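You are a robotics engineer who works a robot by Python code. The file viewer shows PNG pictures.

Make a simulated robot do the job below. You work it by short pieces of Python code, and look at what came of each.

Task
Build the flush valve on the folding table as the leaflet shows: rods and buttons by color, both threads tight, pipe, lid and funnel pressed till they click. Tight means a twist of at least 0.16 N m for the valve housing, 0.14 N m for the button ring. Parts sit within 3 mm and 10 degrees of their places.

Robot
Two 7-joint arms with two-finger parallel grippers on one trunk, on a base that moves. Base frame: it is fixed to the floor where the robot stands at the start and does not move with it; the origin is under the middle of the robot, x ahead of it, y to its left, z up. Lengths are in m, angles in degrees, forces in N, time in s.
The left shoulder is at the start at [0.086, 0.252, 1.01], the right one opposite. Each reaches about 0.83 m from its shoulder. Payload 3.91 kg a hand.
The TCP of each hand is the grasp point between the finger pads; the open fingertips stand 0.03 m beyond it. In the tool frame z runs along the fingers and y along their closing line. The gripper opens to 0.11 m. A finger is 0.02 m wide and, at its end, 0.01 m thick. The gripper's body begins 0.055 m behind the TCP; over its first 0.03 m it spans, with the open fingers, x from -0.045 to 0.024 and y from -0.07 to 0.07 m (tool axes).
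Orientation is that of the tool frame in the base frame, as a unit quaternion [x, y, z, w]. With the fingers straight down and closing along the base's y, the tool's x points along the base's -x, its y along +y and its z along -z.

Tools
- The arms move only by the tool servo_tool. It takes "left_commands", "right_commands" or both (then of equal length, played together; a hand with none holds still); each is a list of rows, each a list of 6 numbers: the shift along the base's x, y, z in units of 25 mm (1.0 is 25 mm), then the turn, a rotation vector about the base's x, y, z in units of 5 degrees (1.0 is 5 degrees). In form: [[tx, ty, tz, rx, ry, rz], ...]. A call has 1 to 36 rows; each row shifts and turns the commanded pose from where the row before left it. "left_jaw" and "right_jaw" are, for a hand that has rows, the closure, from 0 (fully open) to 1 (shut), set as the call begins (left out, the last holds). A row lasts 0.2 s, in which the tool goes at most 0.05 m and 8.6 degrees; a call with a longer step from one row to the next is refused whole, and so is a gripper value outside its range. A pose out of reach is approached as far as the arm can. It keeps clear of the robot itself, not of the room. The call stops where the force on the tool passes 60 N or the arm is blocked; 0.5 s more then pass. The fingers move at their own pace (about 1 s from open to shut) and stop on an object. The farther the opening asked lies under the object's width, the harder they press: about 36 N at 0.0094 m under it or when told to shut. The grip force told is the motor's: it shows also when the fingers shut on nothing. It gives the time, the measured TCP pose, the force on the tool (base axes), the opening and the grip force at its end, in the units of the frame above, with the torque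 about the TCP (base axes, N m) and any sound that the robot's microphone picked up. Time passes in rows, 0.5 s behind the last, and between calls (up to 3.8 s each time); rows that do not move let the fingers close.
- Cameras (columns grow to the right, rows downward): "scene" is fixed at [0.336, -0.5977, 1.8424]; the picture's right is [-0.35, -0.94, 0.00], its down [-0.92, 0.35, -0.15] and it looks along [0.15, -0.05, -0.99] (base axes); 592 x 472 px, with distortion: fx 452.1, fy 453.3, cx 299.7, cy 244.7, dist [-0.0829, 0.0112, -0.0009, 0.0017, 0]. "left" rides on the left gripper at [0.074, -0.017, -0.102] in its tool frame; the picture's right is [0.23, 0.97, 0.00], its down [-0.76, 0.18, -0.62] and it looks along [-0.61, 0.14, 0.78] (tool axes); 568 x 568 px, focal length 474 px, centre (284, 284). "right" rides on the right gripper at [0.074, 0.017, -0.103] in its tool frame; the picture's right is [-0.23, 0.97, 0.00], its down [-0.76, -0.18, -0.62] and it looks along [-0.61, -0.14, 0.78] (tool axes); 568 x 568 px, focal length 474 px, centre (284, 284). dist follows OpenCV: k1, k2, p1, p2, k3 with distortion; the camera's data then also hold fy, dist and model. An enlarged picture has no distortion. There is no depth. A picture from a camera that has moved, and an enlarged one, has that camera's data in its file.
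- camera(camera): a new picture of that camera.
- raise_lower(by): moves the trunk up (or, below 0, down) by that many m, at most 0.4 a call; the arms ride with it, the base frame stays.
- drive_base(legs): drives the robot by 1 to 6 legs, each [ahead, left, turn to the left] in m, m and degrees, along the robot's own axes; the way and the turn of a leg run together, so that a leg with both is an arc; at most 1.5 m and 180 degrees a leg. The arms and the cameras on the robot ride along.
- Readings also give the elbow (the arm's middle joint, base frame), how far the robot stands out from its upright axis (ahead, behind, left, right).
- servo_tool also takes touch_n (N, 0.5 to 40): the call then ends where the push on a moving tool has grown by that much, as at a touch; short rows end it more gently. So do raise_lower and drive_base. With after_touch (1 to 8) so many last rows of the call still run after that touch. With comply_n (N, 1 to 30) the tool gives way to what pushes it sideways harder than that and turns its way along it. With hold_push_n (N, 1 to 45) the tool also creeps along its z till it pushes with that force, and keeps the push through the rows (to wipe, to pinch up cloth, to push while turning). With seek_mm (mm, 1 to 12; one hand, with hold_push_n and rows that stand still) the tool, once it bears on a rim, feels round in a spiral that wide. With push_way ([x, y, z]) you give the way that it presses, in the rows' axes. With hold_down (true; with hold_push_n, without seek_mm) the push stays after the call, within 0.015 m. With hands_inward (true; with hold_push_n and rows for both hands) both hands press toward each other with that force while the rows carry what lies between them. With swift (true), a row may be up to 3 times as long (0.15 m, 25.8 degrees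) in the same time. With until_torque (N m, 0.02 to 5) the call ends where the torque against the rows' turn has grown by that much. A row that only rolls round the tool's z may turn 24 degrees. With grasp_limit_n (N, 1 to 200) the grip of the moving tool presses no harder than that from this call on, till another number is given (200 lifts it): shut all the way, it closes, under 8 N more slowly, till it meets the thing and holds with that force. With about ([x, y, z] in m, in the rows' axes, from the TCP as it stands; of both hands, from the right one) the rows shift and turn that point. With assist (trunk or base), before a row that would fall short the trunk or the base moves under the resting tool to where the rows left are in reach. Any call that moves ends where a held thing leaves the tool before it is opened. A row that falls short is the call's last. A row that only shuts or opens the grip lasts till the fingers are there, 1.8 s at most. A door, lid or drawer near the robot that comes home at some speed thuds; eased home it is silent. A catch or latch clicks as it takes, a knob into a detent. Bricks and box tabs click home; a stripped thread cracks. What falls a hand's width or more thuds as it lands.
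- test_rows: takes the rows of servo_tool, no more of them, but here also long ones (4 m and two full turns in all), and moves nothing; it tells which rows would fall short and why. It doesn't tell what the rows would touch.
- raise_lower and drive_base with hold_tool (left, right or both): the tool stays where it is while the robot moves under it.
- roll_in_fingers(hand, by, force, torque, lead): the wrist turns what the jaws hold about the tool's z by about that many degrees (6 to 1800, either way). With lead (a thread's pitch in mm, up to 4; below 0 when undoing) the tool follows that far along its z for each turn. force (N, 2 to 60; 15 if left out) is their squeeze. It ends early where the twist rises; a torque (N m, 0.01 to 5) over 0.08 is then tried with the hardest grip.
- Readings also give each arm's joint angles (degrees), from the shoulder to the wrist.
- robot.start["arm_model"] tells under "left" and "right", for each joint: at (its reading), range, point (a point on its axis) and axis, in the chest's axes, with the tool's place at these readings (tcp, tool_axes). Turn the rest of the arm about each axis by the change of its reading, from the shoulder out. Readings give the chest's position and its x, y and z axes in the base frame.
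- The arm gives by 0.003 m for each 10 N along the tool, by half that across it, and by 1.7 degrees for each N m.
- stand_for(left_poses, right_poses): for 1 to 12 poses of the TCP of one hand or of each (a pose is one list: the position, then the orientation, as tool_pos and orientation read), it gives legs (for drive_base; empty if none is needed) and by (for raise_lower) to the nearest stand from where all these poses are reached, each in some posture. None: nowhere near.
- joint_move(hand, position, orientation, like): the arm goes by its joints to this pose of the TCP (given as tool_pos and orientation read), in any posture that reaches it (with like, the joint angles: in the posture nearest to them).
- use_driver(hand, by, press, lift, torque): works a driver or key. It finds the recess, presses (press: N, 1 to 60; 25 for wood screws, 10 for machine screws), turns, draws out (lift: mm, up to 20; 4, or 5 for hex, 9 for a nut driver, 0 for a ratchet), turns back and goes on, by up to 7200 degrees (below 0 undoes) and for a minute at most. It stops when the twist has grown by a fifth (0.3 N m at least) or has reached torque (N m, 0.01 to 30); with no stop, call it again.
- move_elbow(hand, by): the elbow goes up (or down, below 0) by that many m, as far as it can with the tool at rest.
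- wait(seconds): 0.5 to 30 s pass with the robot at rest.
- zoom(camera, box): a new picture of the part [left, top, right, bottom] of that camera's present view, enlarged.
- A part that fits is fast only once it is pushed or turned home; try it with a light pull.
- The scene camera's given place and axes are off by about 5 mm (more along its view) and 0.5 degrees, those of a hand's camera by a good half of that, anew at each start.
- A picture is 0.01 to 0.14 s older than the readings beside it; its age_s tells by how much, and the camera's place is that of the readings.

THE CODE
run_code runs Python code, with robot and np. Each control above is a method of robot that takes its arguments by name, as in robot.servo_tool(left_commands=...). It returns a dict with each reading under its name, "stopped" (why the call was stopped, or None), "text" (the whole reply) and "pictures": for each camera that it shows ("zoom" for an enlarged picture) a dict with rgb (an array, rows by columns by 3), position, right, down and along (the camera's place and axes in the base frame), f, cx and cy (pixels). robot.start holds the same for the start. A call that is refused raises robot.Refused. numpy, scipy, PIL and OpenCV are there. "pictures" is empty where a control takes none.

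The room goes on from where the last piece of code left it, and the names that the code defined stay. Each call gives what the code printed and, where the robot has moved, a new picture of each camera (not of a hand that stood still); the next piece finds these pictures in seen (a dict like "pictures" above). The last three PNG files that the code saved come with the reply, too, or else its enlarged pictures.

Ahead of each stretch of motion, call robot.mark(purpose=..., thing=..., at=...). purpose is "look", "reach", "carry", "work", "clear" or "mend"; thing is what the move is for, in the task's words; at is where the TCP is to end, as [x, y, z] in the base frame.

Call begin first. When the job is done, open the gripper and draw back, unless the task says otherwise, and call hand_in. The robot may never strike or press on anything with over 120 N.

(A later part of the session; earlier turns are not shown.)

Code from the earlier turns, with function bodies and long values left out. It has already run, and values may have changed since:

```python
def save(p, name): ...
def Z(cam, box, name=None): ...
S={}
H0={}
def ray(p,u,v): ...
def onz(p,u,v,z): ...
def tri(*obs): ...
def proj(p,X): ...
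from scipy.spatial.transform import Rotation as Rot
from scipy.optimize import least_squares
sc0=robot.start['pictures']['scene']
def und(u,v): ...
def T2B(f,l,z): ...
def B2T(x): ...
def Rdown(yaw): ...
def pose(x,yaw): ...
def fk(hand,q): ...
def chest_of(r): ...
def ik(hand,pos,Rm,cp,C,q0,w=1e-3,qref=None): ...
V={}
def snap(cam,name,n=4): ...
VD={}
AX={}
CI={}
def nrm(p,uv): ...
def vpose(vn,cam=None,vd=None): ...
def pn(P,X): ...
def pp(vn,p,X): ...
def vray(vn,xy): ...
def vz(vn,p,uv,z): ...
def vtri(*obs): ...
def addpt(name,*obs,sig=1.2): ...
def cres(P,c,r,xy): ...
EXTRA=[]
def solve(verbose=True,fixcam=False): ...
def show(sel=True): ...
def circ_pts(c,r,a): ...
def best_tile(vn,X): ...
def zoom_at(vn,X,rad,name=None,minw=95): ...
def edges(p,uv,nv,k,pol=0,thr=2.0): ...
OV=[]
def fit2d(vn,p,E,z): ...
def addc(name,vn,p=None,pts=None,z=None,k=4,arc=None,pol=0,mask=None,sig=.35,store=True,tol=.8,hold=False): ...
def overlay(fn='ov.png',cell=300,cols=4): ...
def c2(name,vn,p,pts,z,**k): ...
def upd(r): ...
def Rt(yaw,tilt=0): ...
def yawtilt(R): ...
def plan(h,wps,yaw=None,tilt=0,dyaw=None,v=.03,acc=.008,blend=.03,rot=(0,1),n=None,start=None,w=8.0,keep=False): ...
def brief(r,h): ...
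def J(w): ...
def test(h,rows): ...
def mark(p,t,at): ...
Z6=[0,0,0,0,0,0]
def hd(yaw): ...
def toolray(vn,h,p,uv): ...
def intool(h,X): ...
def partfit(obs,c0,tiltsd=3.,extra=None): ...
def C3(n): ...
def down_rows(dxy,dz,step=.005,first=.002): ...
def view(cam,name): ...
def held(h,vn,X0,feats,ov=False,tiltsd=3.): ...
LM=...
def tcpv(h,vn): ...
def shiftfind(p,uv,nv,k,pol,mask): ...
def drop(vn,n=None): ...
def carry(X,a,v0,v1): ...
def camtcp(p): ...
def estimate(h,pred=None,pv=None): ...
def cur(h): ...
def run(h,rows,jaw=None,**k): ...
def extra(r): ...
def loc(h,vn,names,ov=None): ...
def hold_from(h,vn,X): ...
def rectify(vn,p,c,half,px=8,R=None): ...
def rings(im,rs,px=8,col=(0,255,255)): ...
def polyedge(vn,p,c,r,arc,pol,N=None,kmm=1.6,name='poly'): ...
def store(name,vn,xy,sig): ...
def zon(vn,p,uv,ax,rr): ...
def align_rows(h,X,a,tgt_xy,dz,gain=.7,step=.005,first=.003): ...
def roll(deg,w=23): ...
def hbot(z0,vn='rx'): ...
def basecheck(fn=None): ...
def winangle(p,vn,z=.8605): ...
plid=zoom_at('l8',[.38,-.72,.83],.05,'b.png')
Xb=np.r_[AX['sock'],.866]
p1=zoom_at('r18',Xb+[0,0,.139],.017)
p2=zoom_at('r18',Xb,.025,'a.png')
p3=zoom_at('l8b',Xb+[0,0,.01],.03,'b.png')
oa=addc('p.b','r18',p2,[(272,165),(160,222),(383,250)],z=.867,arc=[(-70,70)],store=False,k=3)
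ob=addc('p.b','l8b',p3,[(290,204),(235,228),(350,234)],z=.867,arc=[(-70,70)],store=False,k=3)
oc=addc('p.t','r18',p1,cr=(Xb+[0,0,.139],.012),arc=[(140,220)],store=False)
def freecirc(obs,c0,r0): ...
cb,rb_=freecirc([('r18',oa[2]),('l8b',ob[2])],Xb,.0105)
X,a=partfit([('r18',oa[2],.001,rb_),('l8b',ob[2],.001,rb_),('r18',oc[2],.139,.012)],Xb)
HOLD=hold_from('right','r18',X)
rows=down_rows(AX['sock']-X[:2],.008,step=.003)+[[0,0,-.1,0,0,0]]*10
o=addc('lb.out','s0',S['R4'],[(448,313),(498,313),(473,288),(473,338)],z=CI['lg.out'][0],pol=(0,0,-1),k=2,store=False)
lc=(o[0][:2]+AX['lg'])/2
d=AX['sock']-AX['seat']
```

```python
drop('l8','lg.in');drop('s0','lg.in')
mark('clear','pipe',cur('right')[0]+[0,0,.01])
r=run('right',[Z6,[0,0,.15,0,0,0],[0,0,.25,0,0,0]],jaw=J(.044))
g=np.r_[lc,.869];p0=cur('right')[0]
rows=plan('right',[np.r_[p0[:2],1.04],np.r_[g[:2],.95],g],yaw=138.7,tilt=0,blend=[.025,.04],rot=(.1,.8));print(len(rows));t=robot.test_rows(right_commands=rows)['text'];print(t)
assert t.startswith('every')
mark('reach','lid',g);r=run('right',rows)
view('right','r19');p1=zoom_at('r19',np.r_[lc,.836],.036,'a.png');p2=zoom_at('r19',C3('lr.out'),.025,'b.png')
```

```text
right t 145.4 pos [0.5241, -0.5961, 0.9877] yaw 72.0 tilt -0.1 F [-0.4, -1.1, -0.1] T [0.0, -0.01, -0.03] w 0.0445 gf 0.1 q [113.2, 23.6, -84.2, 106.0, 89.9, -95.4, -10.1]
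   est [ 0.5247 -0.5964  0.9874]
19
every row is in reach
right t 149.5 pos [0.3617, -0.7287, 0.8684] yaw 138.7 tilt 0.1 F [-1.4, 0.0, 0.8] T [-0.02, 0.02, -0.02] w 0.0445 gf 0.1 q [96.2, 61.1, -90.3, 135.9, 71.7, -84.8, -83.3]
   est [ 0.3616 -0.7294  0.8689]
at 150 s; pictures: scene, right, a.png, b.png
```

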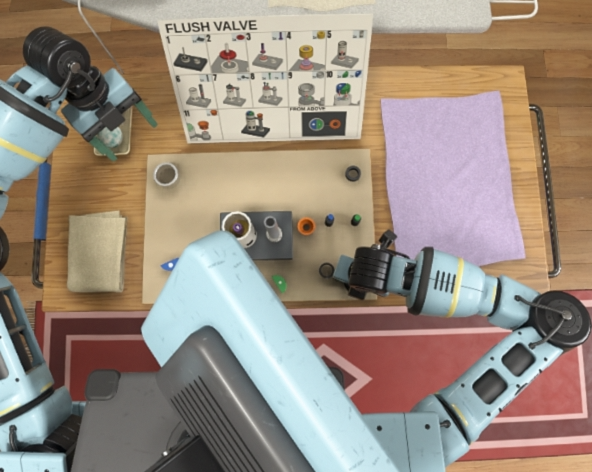

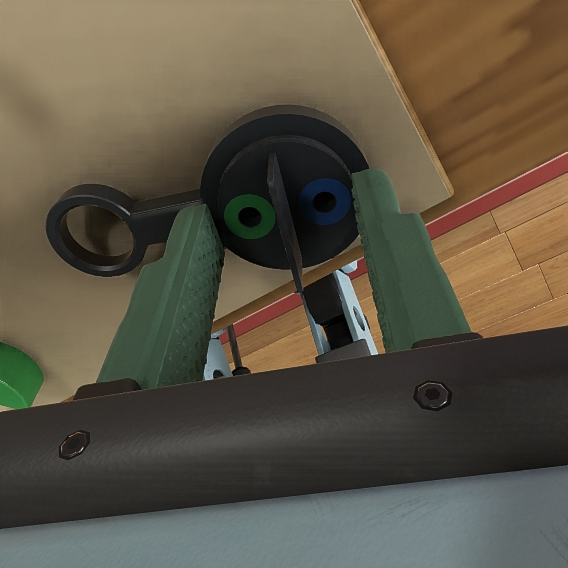

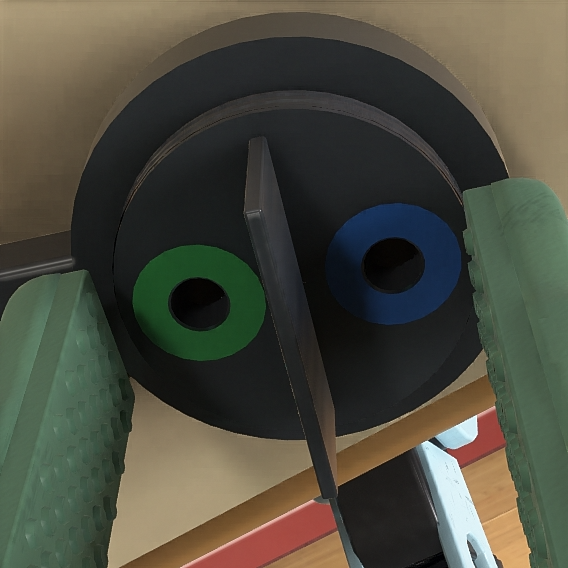

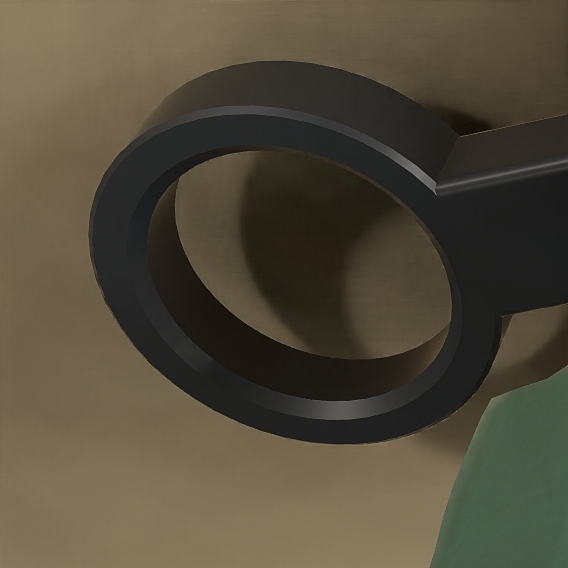

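```python
addc('lg.out','r19',p1,pol=(0,-1,0),sig=.5);addc('lb.out','s0',S['R4'],[(448,313),(498,313),(473,288),(473,338)],z=CI['lg.out'][0],pol=(0,0,-1),k=2);addc('lb.out','r19',p1,pol=(0,0,-1),sig=.5)
addc('lid.fl','r19',p1,[(72,230),(300,37),(500,170),(290,440)],pol=1,arc=[(-85,85),(140,225)],k=3,sig=.5);addc('lr.out','r19',p2,[(89,230),(350,444),(495,370)],pol=1,arc=[(85,275)],k=3,sig=.5)
oi=addc('lr.in','r19',p2,[(147,250),(250,151),(452,310)],z=.8285,pol=-1,arc=[(-70,70)],k=3,store=False);print(oi[:2])
view('scene','s3');V['s3']['full']=sc0;cp_=np.r_[AX['sock'],.9772];o=addc('pp.top','s3',zoom_at('s3',cp_,.02),cr=(cp_,.012),arc=[(80,280)],pol=-1,store=False);print('pipe top',o[0],o[1]*2e3,(o[0]-cp_)*1e3)
overlay('a.png',cols=7,cell=180);solve(['lg','lb','lid','lr']);print(hold_from('right','r19',C3('lid.fl')),hold_from('right','r19',C3('lr.out')))
r=run('right',[Z6],jaw=1)
def lidfit(vn,c0,ang,fn=None,tiltsd=2,arcs=([(-80,80)],[(85,265)]),pols=(0,0)):
    c1=c0+hd(ang)*.07+[0,0,CI['lr.out'][0]-CI['lid.fl'][0]]
    oa=addc('L.fl',vn,zoom_at(vn,c0,.036),cr=(c0,CI['lid.fl'][1]),arc=arcs[0],store=False,pol=pols[0],mm=1.8);ob=addc('L.r',vn,zoom_at(vn,c1,.025),cr=(c1,CI['lr.out'][1]),arc=arcs[1],store=False,pol=pols[1],mm=1.8)
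    if fn: overlay(fn)
    OV.clear()
    def f(x):
        Rp=(Rot.from_rotvec([x[3],x[4],0])*Rot.from_rotvec([0,0,x[5]])).as_matrix();o,R=vpose(vn);P=(Rp.T@(o-x[:3]),Rp.T@R)
        return np.r_[cres(P,np.zeros(3),CI['lid.fl'][1],oa[2])/8e-4,cres(P,np.array([.07,0,c1[2]-c0[2]]),CI['lr.out'][1],ob[2])/8e-4,x[3:5]/np.radians(tiltsd)]
    s=least_squares(f,np.r_[c0,0,0,np.radians(ang)],x_scale=[1e-3]*3+[1e-2]*3);x=s.x;Rp=(Rot.from_rotvec([x[3],x[4],0])*Rot.from_rotvec([0,0,x[5]])).as_matrix()
    print('lid',x[:3],'lean',np.degrees(Rp[:2,2]).round(2),'ang',np.degrees(x[5]).round(2),'rms',np.sqrt(np.mean(s.fun**2)).round(2));return x[:3],Rp
view('right','r20');XL,RL=lidfit('r20',C3('lid.fl'),48.7,'b.png',pols=(1,1));HOLD=hold_from('right','r20',XL);print(HOLD)
```

```text
(array([ 0.4072, -0.6776,  0.8285]), np.float64(0.013032086038569991))
pipe top [ 0.5251 -0.5969  0.9772] 23.740010193397303 [ 0.2678 -0.1385  0.    ]
rms 0.264 n 2701 it 2
scene [-5.01  4.96  1.3 ] [ 0.019 -0.32   0.924] +- [1.05 1.03 1.47] [0.058 0.057 0.062]
left [0.55 2.   1.47] [ 0.012  0.124 -0.098] +- [0.47 0.79 0.96] [0.051 0.053 0.057]
right [-0.03 -0.24 -2.42] [ 0.199 -0.108 -0.261] +- [0.28 0.8  0.86] [0.04  0.051 0.053]
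  high yel.out l1 0.8
  A lg [ 0.3699 -0.7204] [0.31 0.32] {'out': (0.8361, 16.95)}
  A lid [ 0.3616 -0.7297] [0.32 0.33] {'fl': (0.8297, 58.0)}
  A lr [ 0.4079 -0.6772] [0.28 0.3 ] {'out': (0.8292, 35.09)}
  A lb [ 0.3533 -0.7392] [0.34 0.34] {'out': (0.8362, 16.95)}
[0.0001 0.0004 0.039 ] [ 0.0002 -0.0696  0.0396]
right t 150.3 pos [0.3612, -0.7284, 0.8685] yaw 138.7 tilt 0.1 F [-0.6, -0.1, 0.3] T [-0.03, 0.01, -0.01] w 0.0011 gf 36.0 q [96.2, 61.1, -90.3, 136.0, 71.7, -84.9, -83.2]
   >> left_mean force: [0.22, 0.07, -0.1]
   >> right_mean force: [0.06, -0.21, 0.22]
   est [ 0.3613 -0.7293  0.8689]
lid [ 0.3614 -0.7299  0.8302] lean [-0.04 -0.13] ang 48.59 rms 0.18
[ 0.0005 -0.0003  0.0391]
at 150 s; pictures: scene, right, a.png, b.png
```

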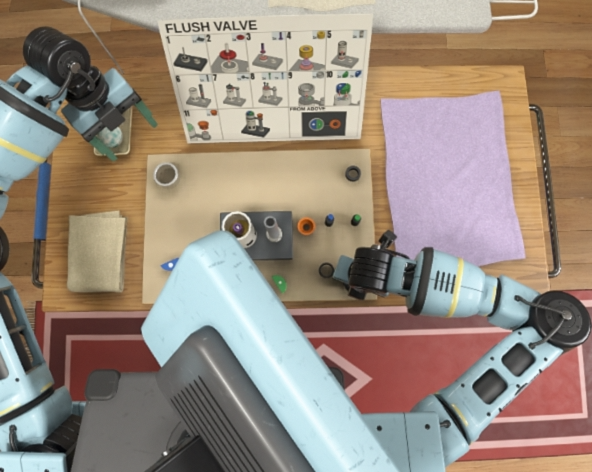

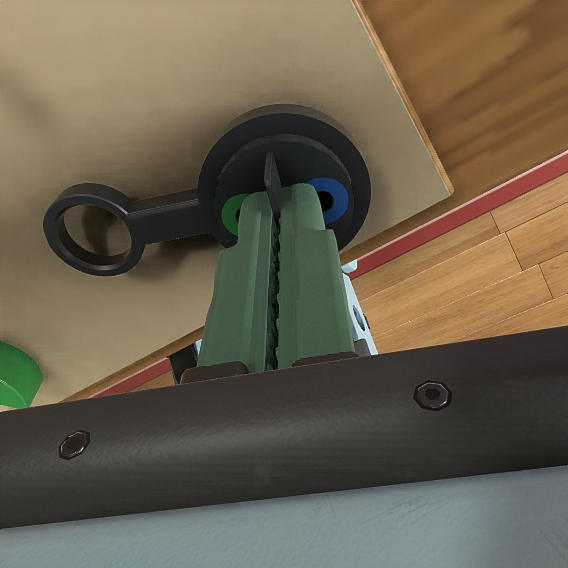

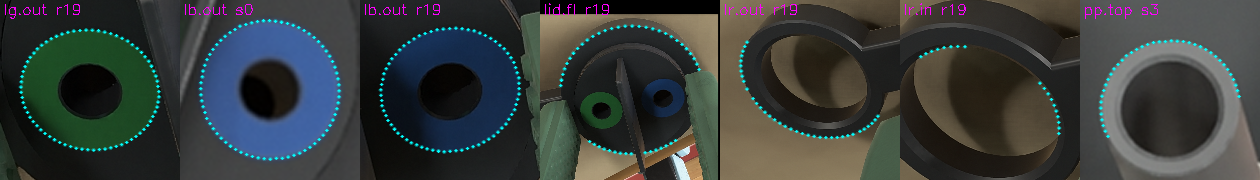

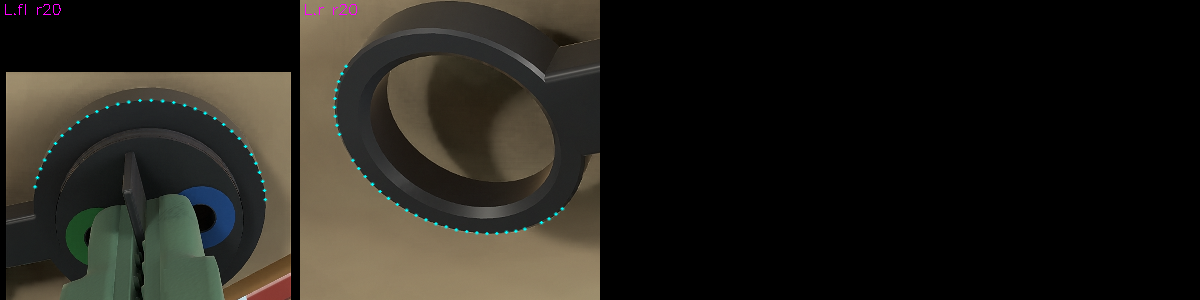

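```python
d=AX['sock']-AX['seat'];ANG=np.degrees(np.arctan2(d[1],d[0]));dy=ANG-48.59;yaw=yawtilt(cur('right')[1])[0]+dy;print(dy,yaw)
tgt=np.r_[AX['seat'],.994]-Rt(yaw,0).apply(HOLD);p0=cur('right')[0]
rows=plan('right',[np.r_[p0[:2],tgt[2]+.022],tgt+[0,0,.022],tgt],dyaw=dy,tilt=0,blend=[.09,.02],rot=(.06,.92),w=8.4);print(len(rows));t=robot.test_rows(right_commands=rows)['text'];print(t)
assert t.startswith('every')
mark('carry','lid onto housing and pipe',tgt-[0,0,.038]);r=run('right',rows)
view('right','r21');o0,R0=vpose('r20');o1_,R1_=vpose('r21');M=R1_@R0.T;Xp=o1_+M@(XL-o0);Rp=M@RL;print(Xp,np.degrees(Rp[:2,2]),np.degrees(np.arctan2(Rp[1,0],Rp[0,0])))
def lview(vn,ref='l8'):
    view('left',vn);VD[vn]=VD[ref]+np.r_[np.array(V[ref]['full']['position'])-V[vn]['full']['position'],0,0,0]
lview('l8c');pl=zoom_at('l8c',np.r_[(AX['seat']+AX['sock'])/2,.965],.055,'a.png')
```

```text
-158.85764648442458 -20.1843382786833
30
every row is in reach
right t 156.8 pos [0.55, -0.5327, 1.0329] yaw -20.0 tilt -0.0 F [0.2, -0.7, -0.5] T [-0.03, 0.02, 0.0] w 0.001 gf 35.7 q [122.5, 12.0, -87.4, 95.9, 97.8, -93.4, 84.1]
   est [ 0.5501 -0.5318  1.0331]
[ 0.5503 -0.5317  0.994 ] [ 0.0967 -0.0953] -110.22596749193812
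at 157 s; pictures: scene, right, a.png
```

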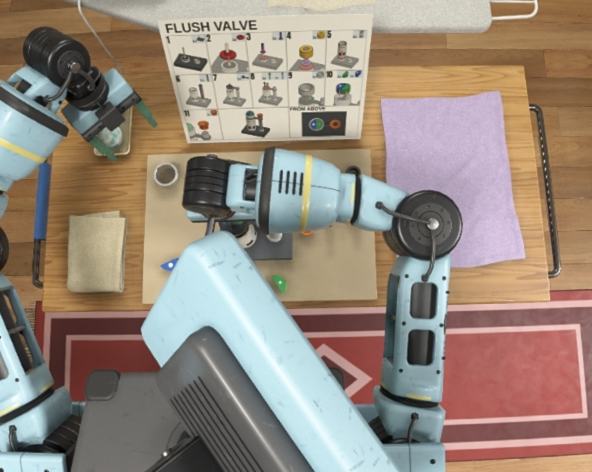

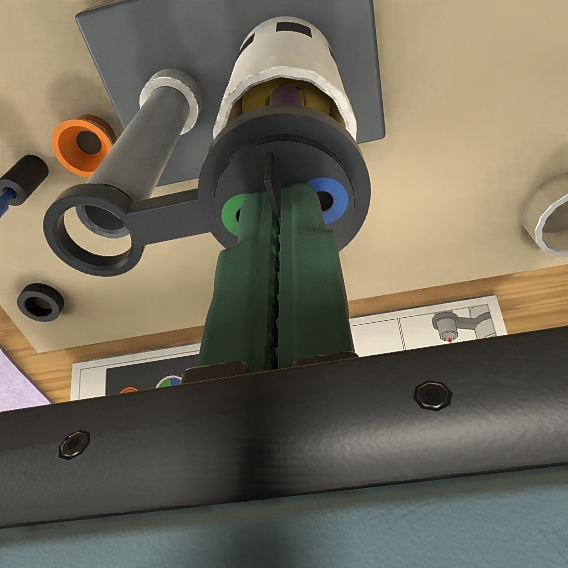

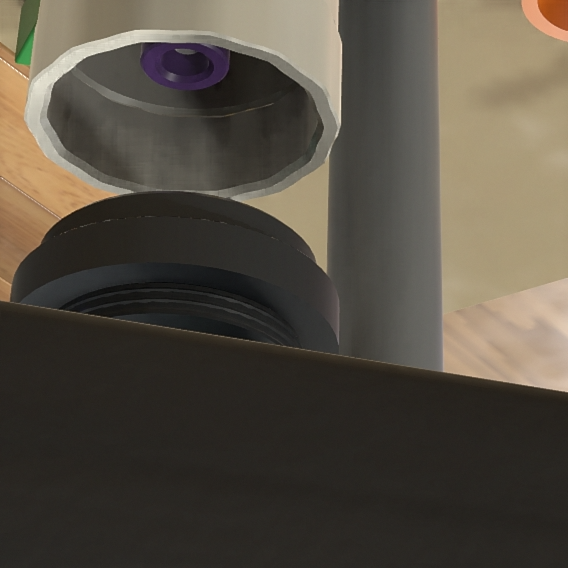

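```python
addc('sock.out','r21',zoom_at('r21',C3('sock.out'),.024),pol=-1,arc=[(-100,100)]);addc('fun.out','r21',zoom_at('r21',C3('fun.out'),.026),pol=(-1,0,1),arc=[(160,280)])
AX['pp']=AX['sock'].copy();CI['pp.top']=np.array([.9772,.012])
addc('pp.top','s3',V['s3']['tiles'][0],arc=[(80,280)],pol=-1);addc('pp.top','r21',zoom_at('r21',C3('pp.top'),.02,'b.png'),arc=[(120,240)],pol=1,sig=.5)
overlay('a.png');solve(['pp','sock','hs','seat']);print(VD['r21'])
def lidcarry(vn):
    o0,R0=vpose('r20');o1_,R1_=vpose(vn);M=R1_@R0.T;Xp=o1_+M@(XL-o0);Rp=M@RL;print('carried',Xp,np.degrees(Rp[:2,2]),np.degrees(np.arctan2(Rp[1,0],Rp[0,0])));return Xp,Rp
Xp,Rp=lidcarry('r21')
X,Rl=lidfit('r21',Xp,ANG,'c.png',arcs=([(70,125),(255,275)],[(85,265)]),pols=(1,1))
print((AX['hs']-X[:2])*1e3,(AX['pp']-(X+Rl@[.07,0,0])[:2])*1e3)
```

```text
rms 0.263 n 2810 it 2
scene [-4.81  5.35  1.22] [ 0.043 -0.334  0.93 ] +- [1.02 0.94 1.45] [0.052 0.055 0.062]
left [0.57 1.99 1.38] [ 0.009  0.124 -0.091] +- [0.47 0.79 0.95] [0.051 0.052 0.056]
right [-0.05 -0.15 -2.44] [ 0.203 -0.112 -0.261] +- [0.28 0.79 0.85] [0.039 0.05  0.052]
  high yel.out l1 0.8
  A seat [ 0.5491 -0.5313] [0.25 0.25] {'in': (0.8531, 37.75), 'out': (0.8518, 50.02)}
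  A sock [ 0.5248 -0.597 ] [0.23 0.23] {'out': (0.8555, 34.02)}
  A hs [ 0.5492 -0.5314] [0.31 0.28] {'top': (0.9476, 58.63)}
  A pp [ 0.525  -0.5971] [0.25 0.28] {'top': (0.9774, 23.69)}
[-0.0003 -0.0005  0.     -0.0002  0.0002  0.0003]
carried [ 0.5501 -0.5322  0.994 ] [ 0.1103 -0.0837] -110.20901097600914
lid [ 0.5501 -0.5323  0.9941] lean [ 0.06 -0.02] ang -110.2 rms 0.19
[-0.9053  0.8185] [-0.9208  0.8376]
at 157 s; pictures: b.png, a.png, c.png
```

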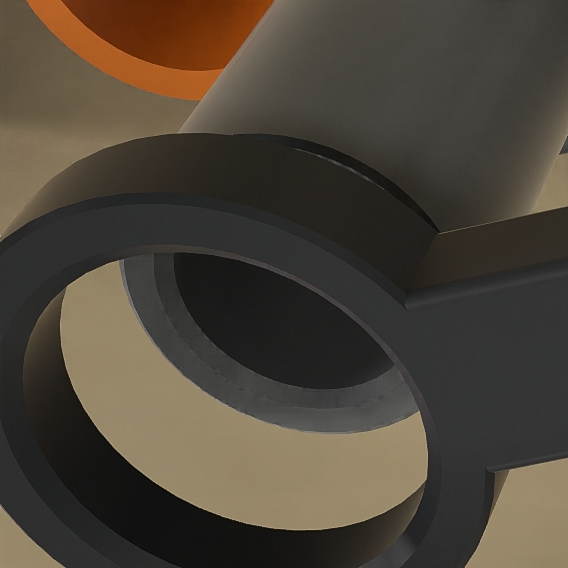

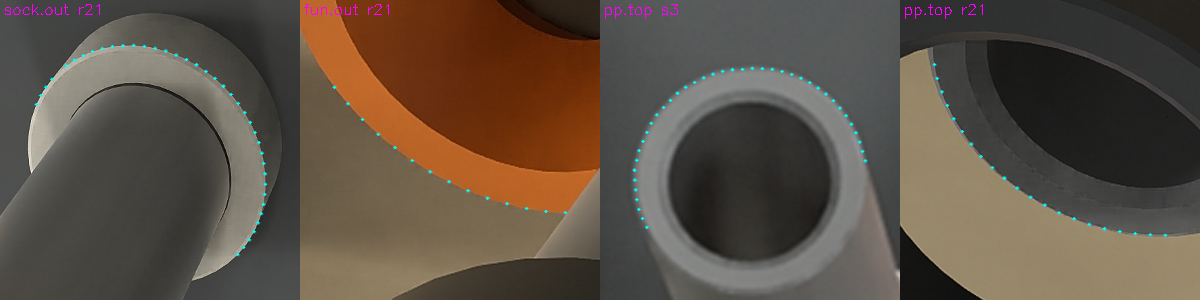

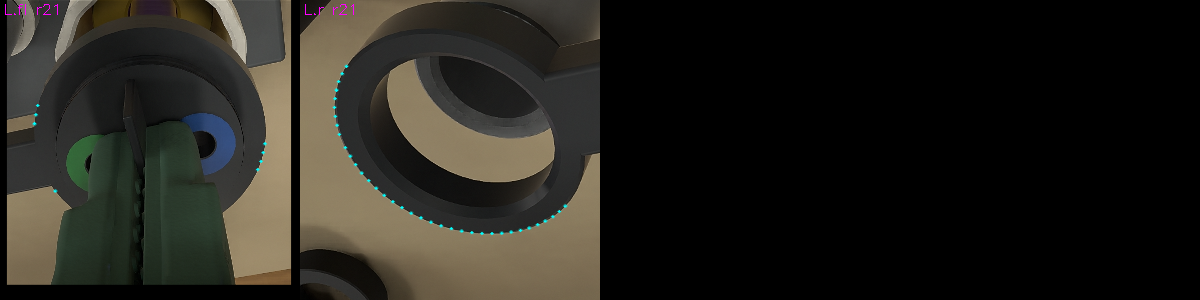

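```python
estimate('right',camtcp(V['r21']['full'])+VD['r21'][:3],.1)
rows=down_rows(AX['hs']-X[:2],.027,step=.004)+[[0,0,-.1,0,0,0]]*7
r=run('right',rows,touch_n=8)
print((cur('right')[0]+cur('right')[1].apply(HOLD)))
lview('l8d');pl=zoom_at('l8d',np.r_[(AX['seat']+AX['sock'])/2,.955],.055,'a.png')
```

```text
right t 160.2 pos [0.5494, -0.5313, 0.9966] yaw -20.0 tilt 0.1 F [0.8, 0.1, 0.7] T [-0.04, 0.01, 0.0] w 0.001 gf 35.9 q [119.0, 12.1, -89.4, 97.0, 94.1, -90.9, 84.8]
   >> stopped in row 14 (right hand): the force on the tool changed by as much as was asked; the commanded pose now lies on the row's line, as far along as the tool got
   est [ 0.5493 -0.5307  0.9963]
[ 0.5488 -0.5308  0.9572]
at 160 s; pictures: scene, right, a.png
```

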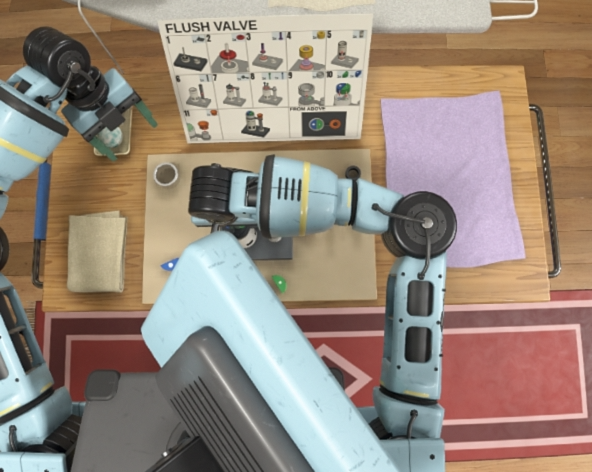

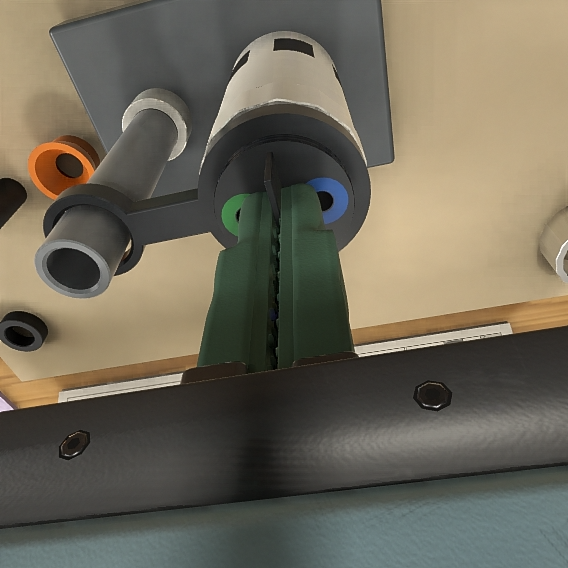

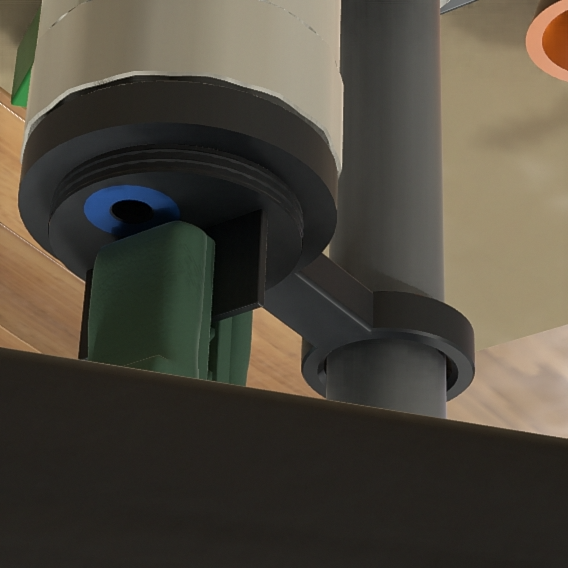

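```python
mark('work','press the lid till it clicks',cur('right')[0]-[0,0,.002])
r=run('right',[[0,0,-.05,0,0,0]]*7,touch_n=22)
print((cur('right')[0]+cur('right')[1].apply(HOLD)))
```

```text
right t 161.8 pos [0.5494, -0.5311, 0.9963] yaw -20.0 tilt 0.1 F [0.0, -1.3, 17.5] T [-0.06, 0.1, -0.04] w 0.001 gf 36.1 q [118.8, 12.0, -89.4, 96.9, 93.9, -90.9, 84.7]
   est [ 0.5492 -0.5305  0.996 ]
[ 0.5488 -0.5305  0.9569]
at 162 s; pictures: scene
```

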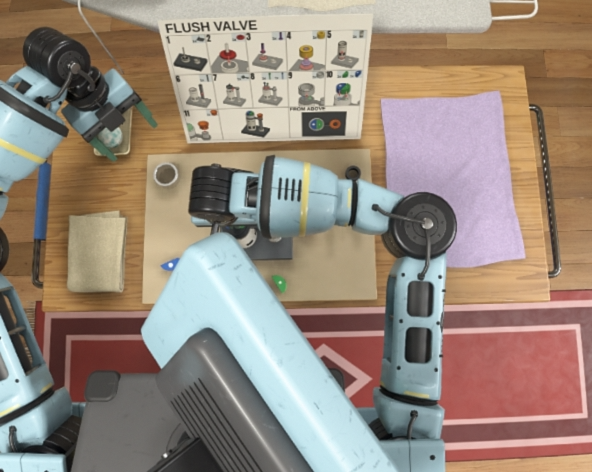

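```python
r=run('right',[[0,0,-.05,0,0,0]]*6,touch_n=17)
print((cur('right')[0]+cur('right')[1].apply(HOLD)))
lview('l8d');pl=zoom_at('l8d',np.r_[(AX['seat']+AX['sock'])/2,.955],.055,'a.png')
```

```text
right t 163.2 pos [0.5495, -0.5315, 0.9963] yaw -20.3 tilt 0.2 F [-2.5, -4.6, 30.2] T [-0.09, 0.22, 0.02] w 0.0011 gf 36.1 q [118.6, 12.0, -89.4, 96.8, 93.7, -90.9, 84.7]
   >> heard: snap
   est [ 0.5489 -0.5316  0.996 ]
[ 0.5485 -0.5317  0.9569]
at 163 s; pictures: scene, a.png
```

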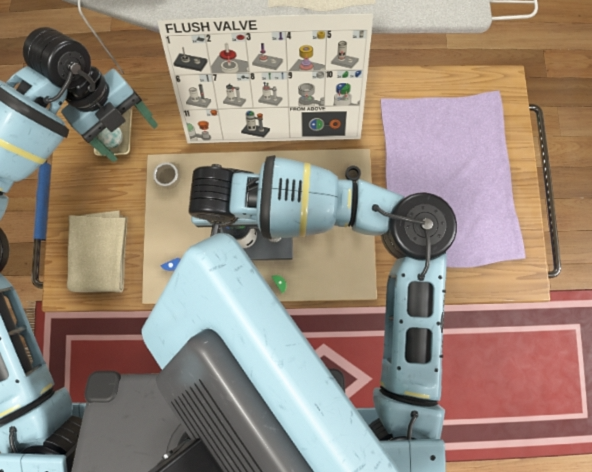

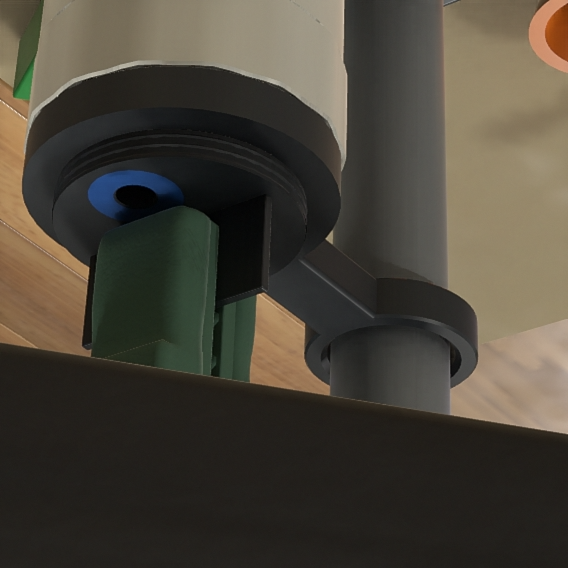

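```python
mark('work','light pull on the lid',cur('right')[0])
r=run('right',[[0,0,x/25,0,0,0] for x in(3,5,4.5,2.5,1.2,.8)]+[Z6]*2)
```

```text
right t 164.9 pos [0.5496, -0.5316, 0.9963] yaw -20.1 tilt 0.1 F [-0.5, 1.1, -9.9] T [0.01, -0.03, -0.02] w 0.001 gf 36.0 q [118.7, 12.1, -89.2, 97.3, 93.7, -91.1, 85.0]
   >> left_mean force: [0.09, 0.03, 0.3]
   >> right_mean force: [-1.38, 0.97, -9.77]
   est [ 0.549  -0.5316  0.996 ]
at 165 s; pictures: scene
```

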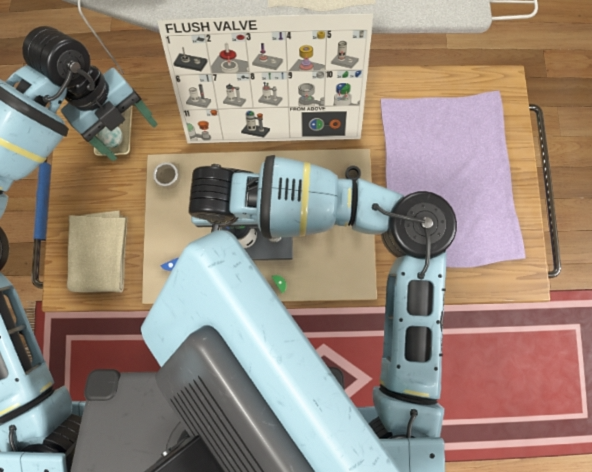

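```python
mark('clear','lid',cur('right')[0]+[0,0,.012])
r=run('right',[Z6,[0,0,.15,0,0,0],[0,0,.25,0,0,0]],jaw=J(.03));estimate('right')
YR=ANG+180;g=np.r_[AX['rg'],CI['rg.top'][0]+.0008-.008+.03]-hd(YR)*.0035;p0=cur('right')[0];print(g)
rows=plan('right',[np.r_[p0[:2],1.036],np.r_[p0[:2]*.55+g[:2]*.45,1.03],np.r_[g[:2],.95],g],yaw=YR,tilt=0,blend=[.015,.05,.03],rot=(.1,.85));print(len(rows));t=robot.test_rows(right_commands=rows)['text'];print(t)
assert t.startswith('every')
mark('reach','green rod',g);r=run('right',rows)
view('right','r22');p1=zoom_at('r22',C3('rg.top'),.016,'a.png')
addc('rg.top','r22',p1,**LM['rg.top'][1]);addc('rb.top','r22',zoom_at('r22',C3('rb.top'),.012),**LM['rb.top'][1])
# lid holes, from the scene and the left camera
view('scene','s4');V['s4']['full']=sc0;lview('l8e')
for n,sg,pol in(('hg',1,(0,-1,0)),('hb',-1,(0,0,-1))):
    AX[n]=AX['hs']+sg*.0125*hd(ANG)[:2];CI[n+'.out']=np.array([.9625,.00848]);addc(n+'.out','s4',zoom_at('s4',C3(n+'.out'),.03,'b.png'),pol=pol)
addc('hb.out','l8e',zoom_at('l8e',C3('hb.out'),.03),pol=(0,0,-1));addc('bd.dot','l8e',zoom_at('l8e',C3('bd.dot'),.012),pol=-1);addc('fun.out','l8e',zoom_at('l8e',C3('fun.out'),.026),**LM['fun.out'][1])
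overlay(cols=7,cell=180);solve(['hg','hb','rg']);print(hold_from('right','r22',C3('rg.top')))
```

```text
right t 166.9 pos [0.5496, -0.5307, 1.009] yaw -20.1 tilt 0.1 F [-0.8, 0.3, -0.4] T [-0.02, -0.03, -0.05] w 0.0298 gf 0.0 q [119.6, 12.0, -88.1, 96.9, 94.7, -92.3, 84.9]
   est [ 0.5491 -0.5312  1.0075]
[ 0.4876 -0.784   0.889 ]
22
every row is in reach
right t 171.6 pos [0.4872, -0.7836, 0.8889] yaw 69.6 tilt -0.1 F [0.4, 0.5, -0.9] T [-0.03, -0.05, -0.01] w 0.0298 gf 0.0 q [105.5, 50.6, -91.2, 108.2, 81.7, -84.0, -32.0]
   est [ 0.4873 -0.7838  0.8892]
few rb.top r22
rms 0.259 n 2974 it 2
scene [-4.61  5.22  1.47] [ 0.035 -0.342  0.931] +- [0.97 0.92 1.39] [0.051 0.053 0.06 ]
left [0.53 1.87 1.57] [ 0.01   0.131 -0.091] +- [0.46 0.77 0.9 ] [0.05  0.051 0.054]
right [-0.07 -0.27 -2.27] [ 0.206 -0.114 -0.261] +- [0.27 0.76 0.82] [0.039 0.049 0.051]
  high yel.out l1 0.81
  A rg [ 0.4888 -0.7807] [0.25 0.26] {'top': (0.866, 12.0)}
  A hg [ 0.5451 -0.5432] [4.85 1.14] {'out': (0.9625, 16.94)}
  A hb [ 0.5535 -0.5197] [0.28 0.27] {'out': (0.9634, 16.93)}
[-0.0035 -0.0007  0.0236]
at 172 s; pictures: scene, right, a.png, b.png, ov.png
```

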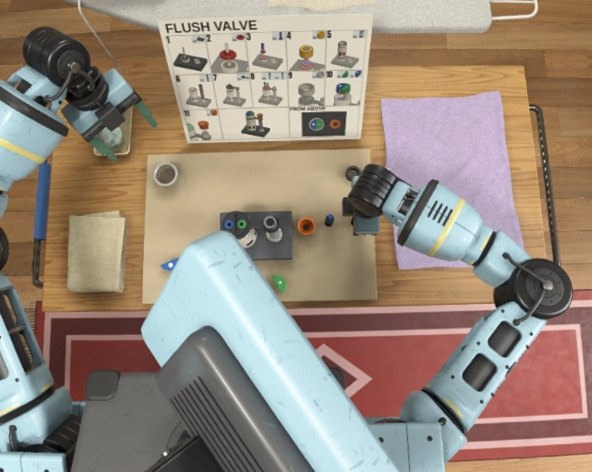

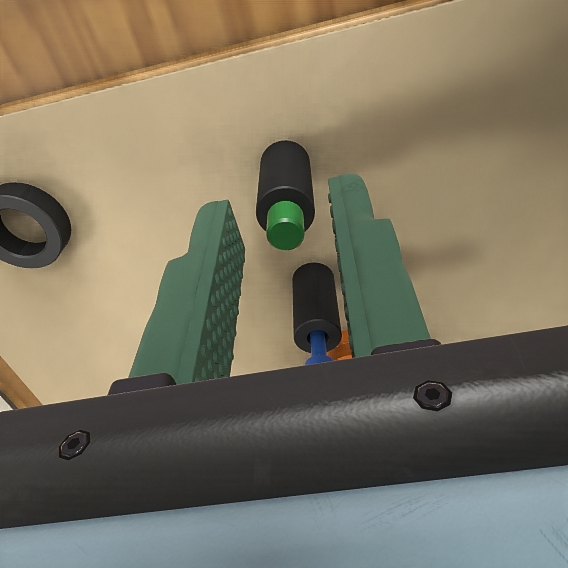

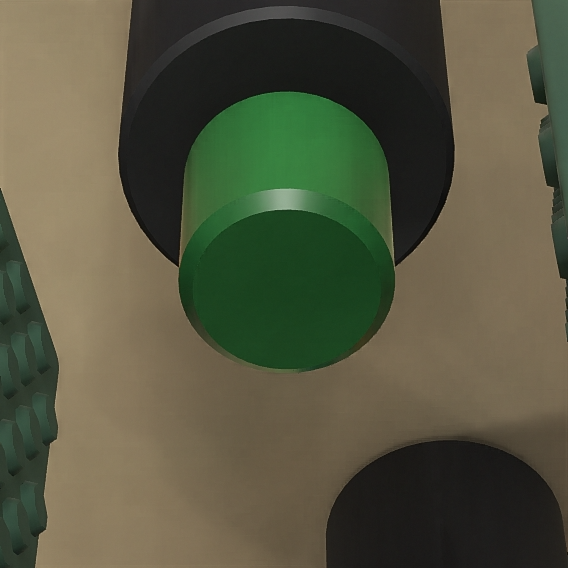

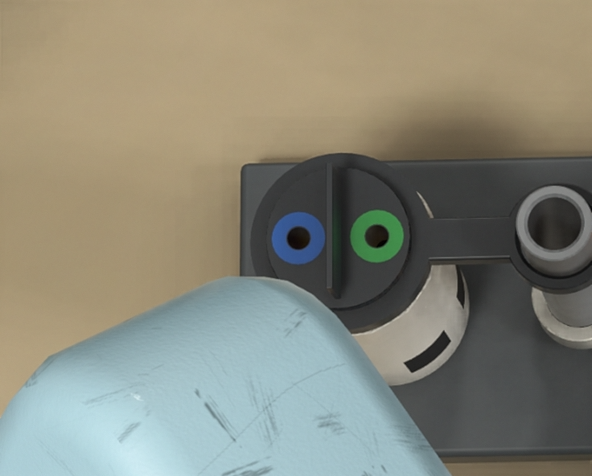

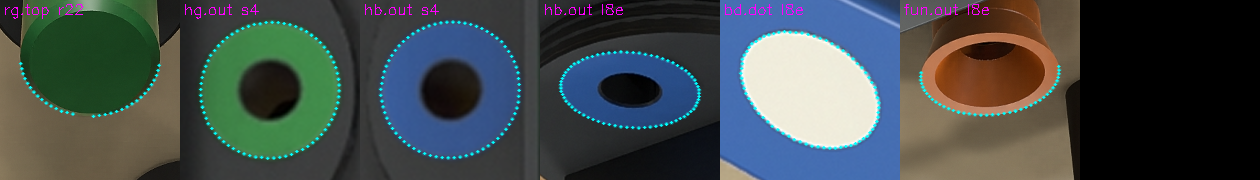

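```python
EXTRA.append(({('I','hg.out'),('I','hb.out')},lambda P:np.array([(CI['hg.out'][0]-CI['hb.out'][0])/.0001])));solve(['hg','hb'])
estimate('right',camtcp(V['r22']['full'])+VD['r22'][:3],.1)
sh=cur('right')[1].apply([0,-.0005,0]);r=run('right',[[sh[0]/.025,sh[1]/.025,-.02,0,0,0],Z6,Z6],jaw=1)
p0=cur('right')[0];tgt=np.r_[AX['hg'],p0[2]+.972-.813]-hd(YR)*.0035
rows=plan('right',[np.r_[p0[:2],tgt[2]+.022],tgt+[0,0,.022],tgt],keep=True,blend=[.09,.02],v=.026,acc=.005);print(len(rows));t=robot.test_rows(right_commands=rows)['text'];print(t)
assert t.startswith('every')
mark('carry','green rod into the green hole',tgt-[0,0,.052]);r=run('right',rows)
view('right','r23');lview('l8f');Xb=np.r_[AX['hg'],.972]
p1=zoom_at('r23',Xb+[0,0,.053],.012,'a.png');p2=zoom_at('r23',Xb,.022,'b.png');p3=zoom_at('l8f',Xb,.03,'c.png')
```

```text
rms 0.259 n 2975 it 1
scene [-4.61  5.22  1.48] [ 0.035 -0.343  0.931] +- [0.97 0.92 1.39] [0.051 0.053 0.06 ]
left [0.52 1.87 1.58] [ 0.01   0.131 -0.091] +- [0.46 0.77 0.9 ] [0.05  0.051 0.054]
right [-0.07 -0.28 -2.26] [ 0.206 -0.114 -0.261] +- [0.27 0.76 0.82] [0.039 0.049 0.051]
  high yel.out l1 0.81
  A hg [ 0.5449 -0.5432] [0.28 0.28] {'out': (0.9634, 16.93)}
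  A hb [ 0.5535 -0.5197] [0.28 0.27] {'out': (0.9634, 16.93)}
right t 172.6 pos [0.4877, -0.7836, 0.8888] yaw 69.6 tilt -0.1 F [-0.2, 0.1, 2.9] T [0.03, -0.04, -0.01] w 0.0103 gf 35.7 q [105.4, 50.5, -91.1, 107.9, 81.7, -84.0, -32.2]
   >> left_mean force: [0.01, 0.28, -0.04]
   >> right_mean force: [-0.24, 0.28, 2.09]
   est [ 0.4876 -0.7839  0.8891]
24
every row is in reach
right t 177.7 pos [0.5441, -0.5461, 1.0484] yaw 69.6 tilt -0.1 F [0.3, 0.2, -0.8] T [0.01, -0.03, -0.01] w 0.0103 gf 36.1 q [122.4, 14.4, -84.9, 97.4, 98.4, -96.0, -6.3]
   est [ 0.544  -0.5465  1.0484]
at 178 s; pictures: scene, right, a.png, b.png, c.png
```

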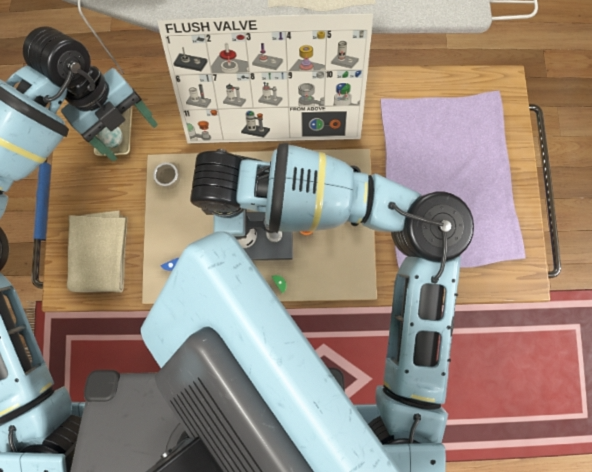

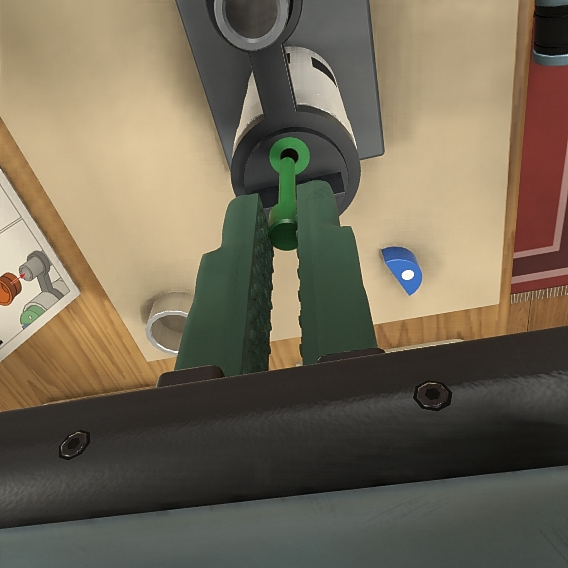

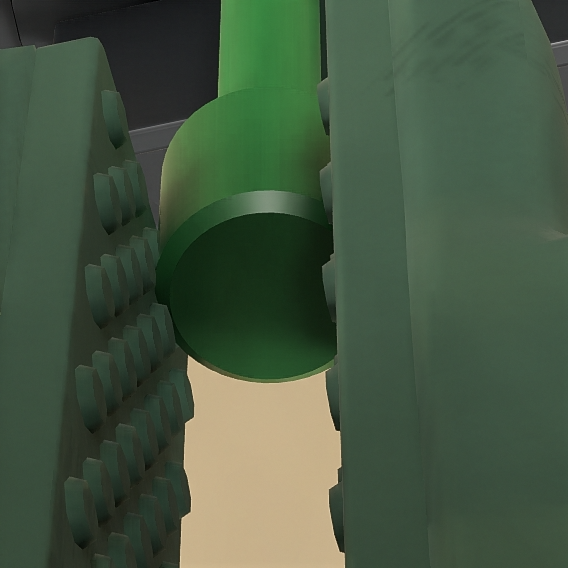

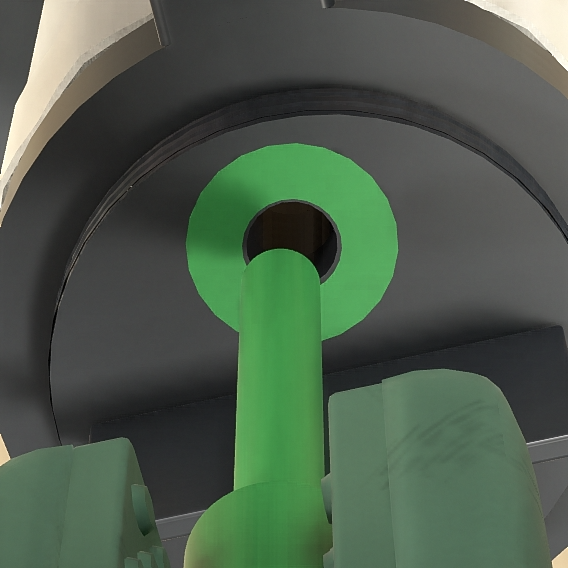

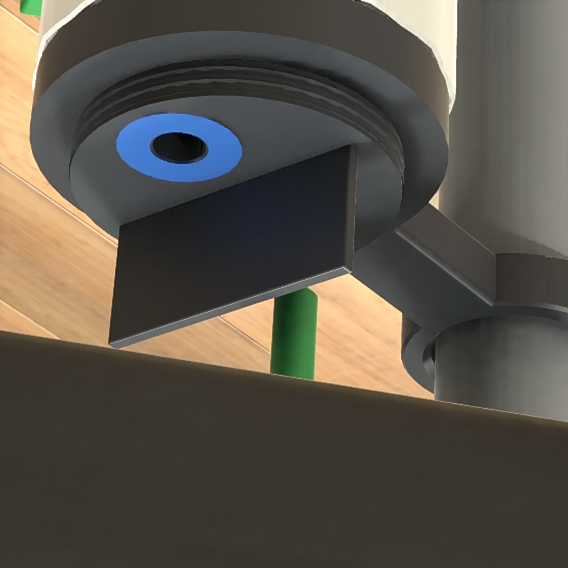

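```python
def lineedge(p,a,b,k=4,pol=0,n=14):
    a,b=np.array(a,float)+.5,np.array(b,float)+.5;uv=a+(b-a)*np.linspace(0,1,n)[:,None];t=(b-a)/np.linalg.norm(b-a);nv=np.tile([t[1],-t[0]],(n,1))
    E,ok=edges(p,uv,nv,k,pol,1.);OV.append(('line',p,E[ok]));return nrm(p,E[ok])
def cylfit(lines,c0,r0,circ=()):
    def f(x):
        c=np.r_[x[:2],c0[2]];a=np.r_[x[2:4],1];a/=np.linalg.norm(a);out=[x[2:4]/np.radians(3)*.1]
        for vn,xy in lines:
            o,R=vpose(vn);d=np.c_[xy,np.ones(len(xy))]@R.T;n=np.cross(d,a);n/=np.linalg.norm(n,axis=1)[:,None];out.append((np.abs(n@(c-o))-x[4])*1e3)
        for vn,xy,rr in circ:
            Rp=Rot.from_rotvec(np.cross([0,0,1],a)).as_matrix();o,R=vpose(vn);out.append(cres((Rp.T@(o-c),Rp.T@R),np.array([0,0,x[5]]),rr,xy)*150/np.sqrt(len(xy)/10))
        out.append([(x[5]-.05)*.1]);return np.concatenate(out)
    s=least_squares(f,np.r_[c0[:2],0,0,r0,.05],x_scale=[1e-3,1e-3,1e-2,1e-2,1e-3,1e-3],loss='soft_l1',f_scale=.1);x=s.x;a=np.r_[x[2:4],1];a/=np.linalg.norm(a)
    print('cyl',x[:2],'lean',np.degrees(a[:2]).round(2),'D',round(x[4]*2e3,2),'top z',round(c0[2]+x[5],4),'rms',np.sqrt(np.mean(s.fun**2)).round(3));return np.r_[x[:2],c0[2]],a
addc('hg.out','r23',p2,pol=(0,-1,0),arc=[(-140,140)],sig=.5);addc('bd.dot','r23',zoom_at('r23',C3('bd.dot'),.012),pol=-1);addc('hb.out','l8f',p3,pol=(0,0,-1));addc('bd.dot','l8f',zoom_at('l8f',C3('bd.dot'),.012),pol=-1)
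solve(['hg','hb'])
ls=[('r23',lineedge(p2,(240,290),(234,480))),('r23',lineedge(p2,(322,345),(324,470),k=3)),('l8f',lineedge(p3,(274,302),(271,368))),('l8f',lineedge(p3,(317,298),(314,375)))]
oc=addc('R.t','r23',p1,[(160,262),(270,190),(320,200),(270,382)],z=1.0255,arc=[(-60,30),(140,215)],store=False,k=3)
X,a=cylfit(ls,Xb,.003,[('r23',oc[2],.006)]);print((AX['hg']-X[:2])*1e3);overlay(cols=9,cell=140)
```

```text
rms 0.259 n 3083 it 2
scene [-4.51  5.71  1.63] [ 0.058 -0.348  0.927] +- [0.9  0.86 1.36] [0.048 0.049 0.059]
left [0.42 1.65 1.75] [ 0.007  0.135 -0.089] +- [0.45 0.75 0.88] [0.049 0.05  0.052]
right [-0.13 -0.5  -2.1 ] [ 0.211 -0.095 -0.265] +- [0.26 0.73 0.8 ] [0.036 0.047 0.05 ]
  high yel.out l1 0.81
  A hg [ 0.5448 -0.5432] [0.25 0.25] {'out': (0.9631, 16.9)}
  A hb [ 0.5534 -0.5197] [0.26 0.25] {'out': (0.9631, 16.94)}
cyl [ 0.5449 -0.5447] lean [0.48 0.1 ] D 6.01 top z 1.0256 rms 0.035
[-0.1712  1.5005]
at 178 s; pictures: ov.png
```

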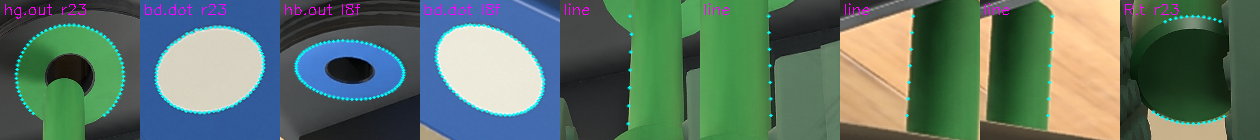

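```python
estimate('right',camtcp(V['r23']['full'])+VD['r23'][:3],.1);HOLD=hold_from('right','r23',X+a*.0544);print(HOLD)
rows=down_rows(np.array([-.0003,.0015]),.050,first=.001)+[[0,0,-.08,0,0,0]]*4
r=run('right',rows,touch_n=5)
print('head top',(cur('right')[0]+cur('right')[1].apply(HOLD)))
```

```text
[-0.0033 -0.0001  0.0225]
right t 180.9 pos [0.5459, -0.5455, 0.9967] yaw 69.6 tilt -0.1 F [-0.3, -0.9, 0.4] T [-0.04, 0.02, 0.02] w 0.0103 gf 36.0 q [117.5, 14.5, -87.9, 98.9, 93.2, -92.5, -5.5]
   >> stopped in row 13 (right hand): the force on the tool changed by as much as was asked; the commanded pose now lies on the row's line, as far along as the tool got
   est [ 0.5449 -0.5455  0.9972]
head top [ 0.5461 -0.5425  0.9747]
at 181 s; pictures: scene, right
```

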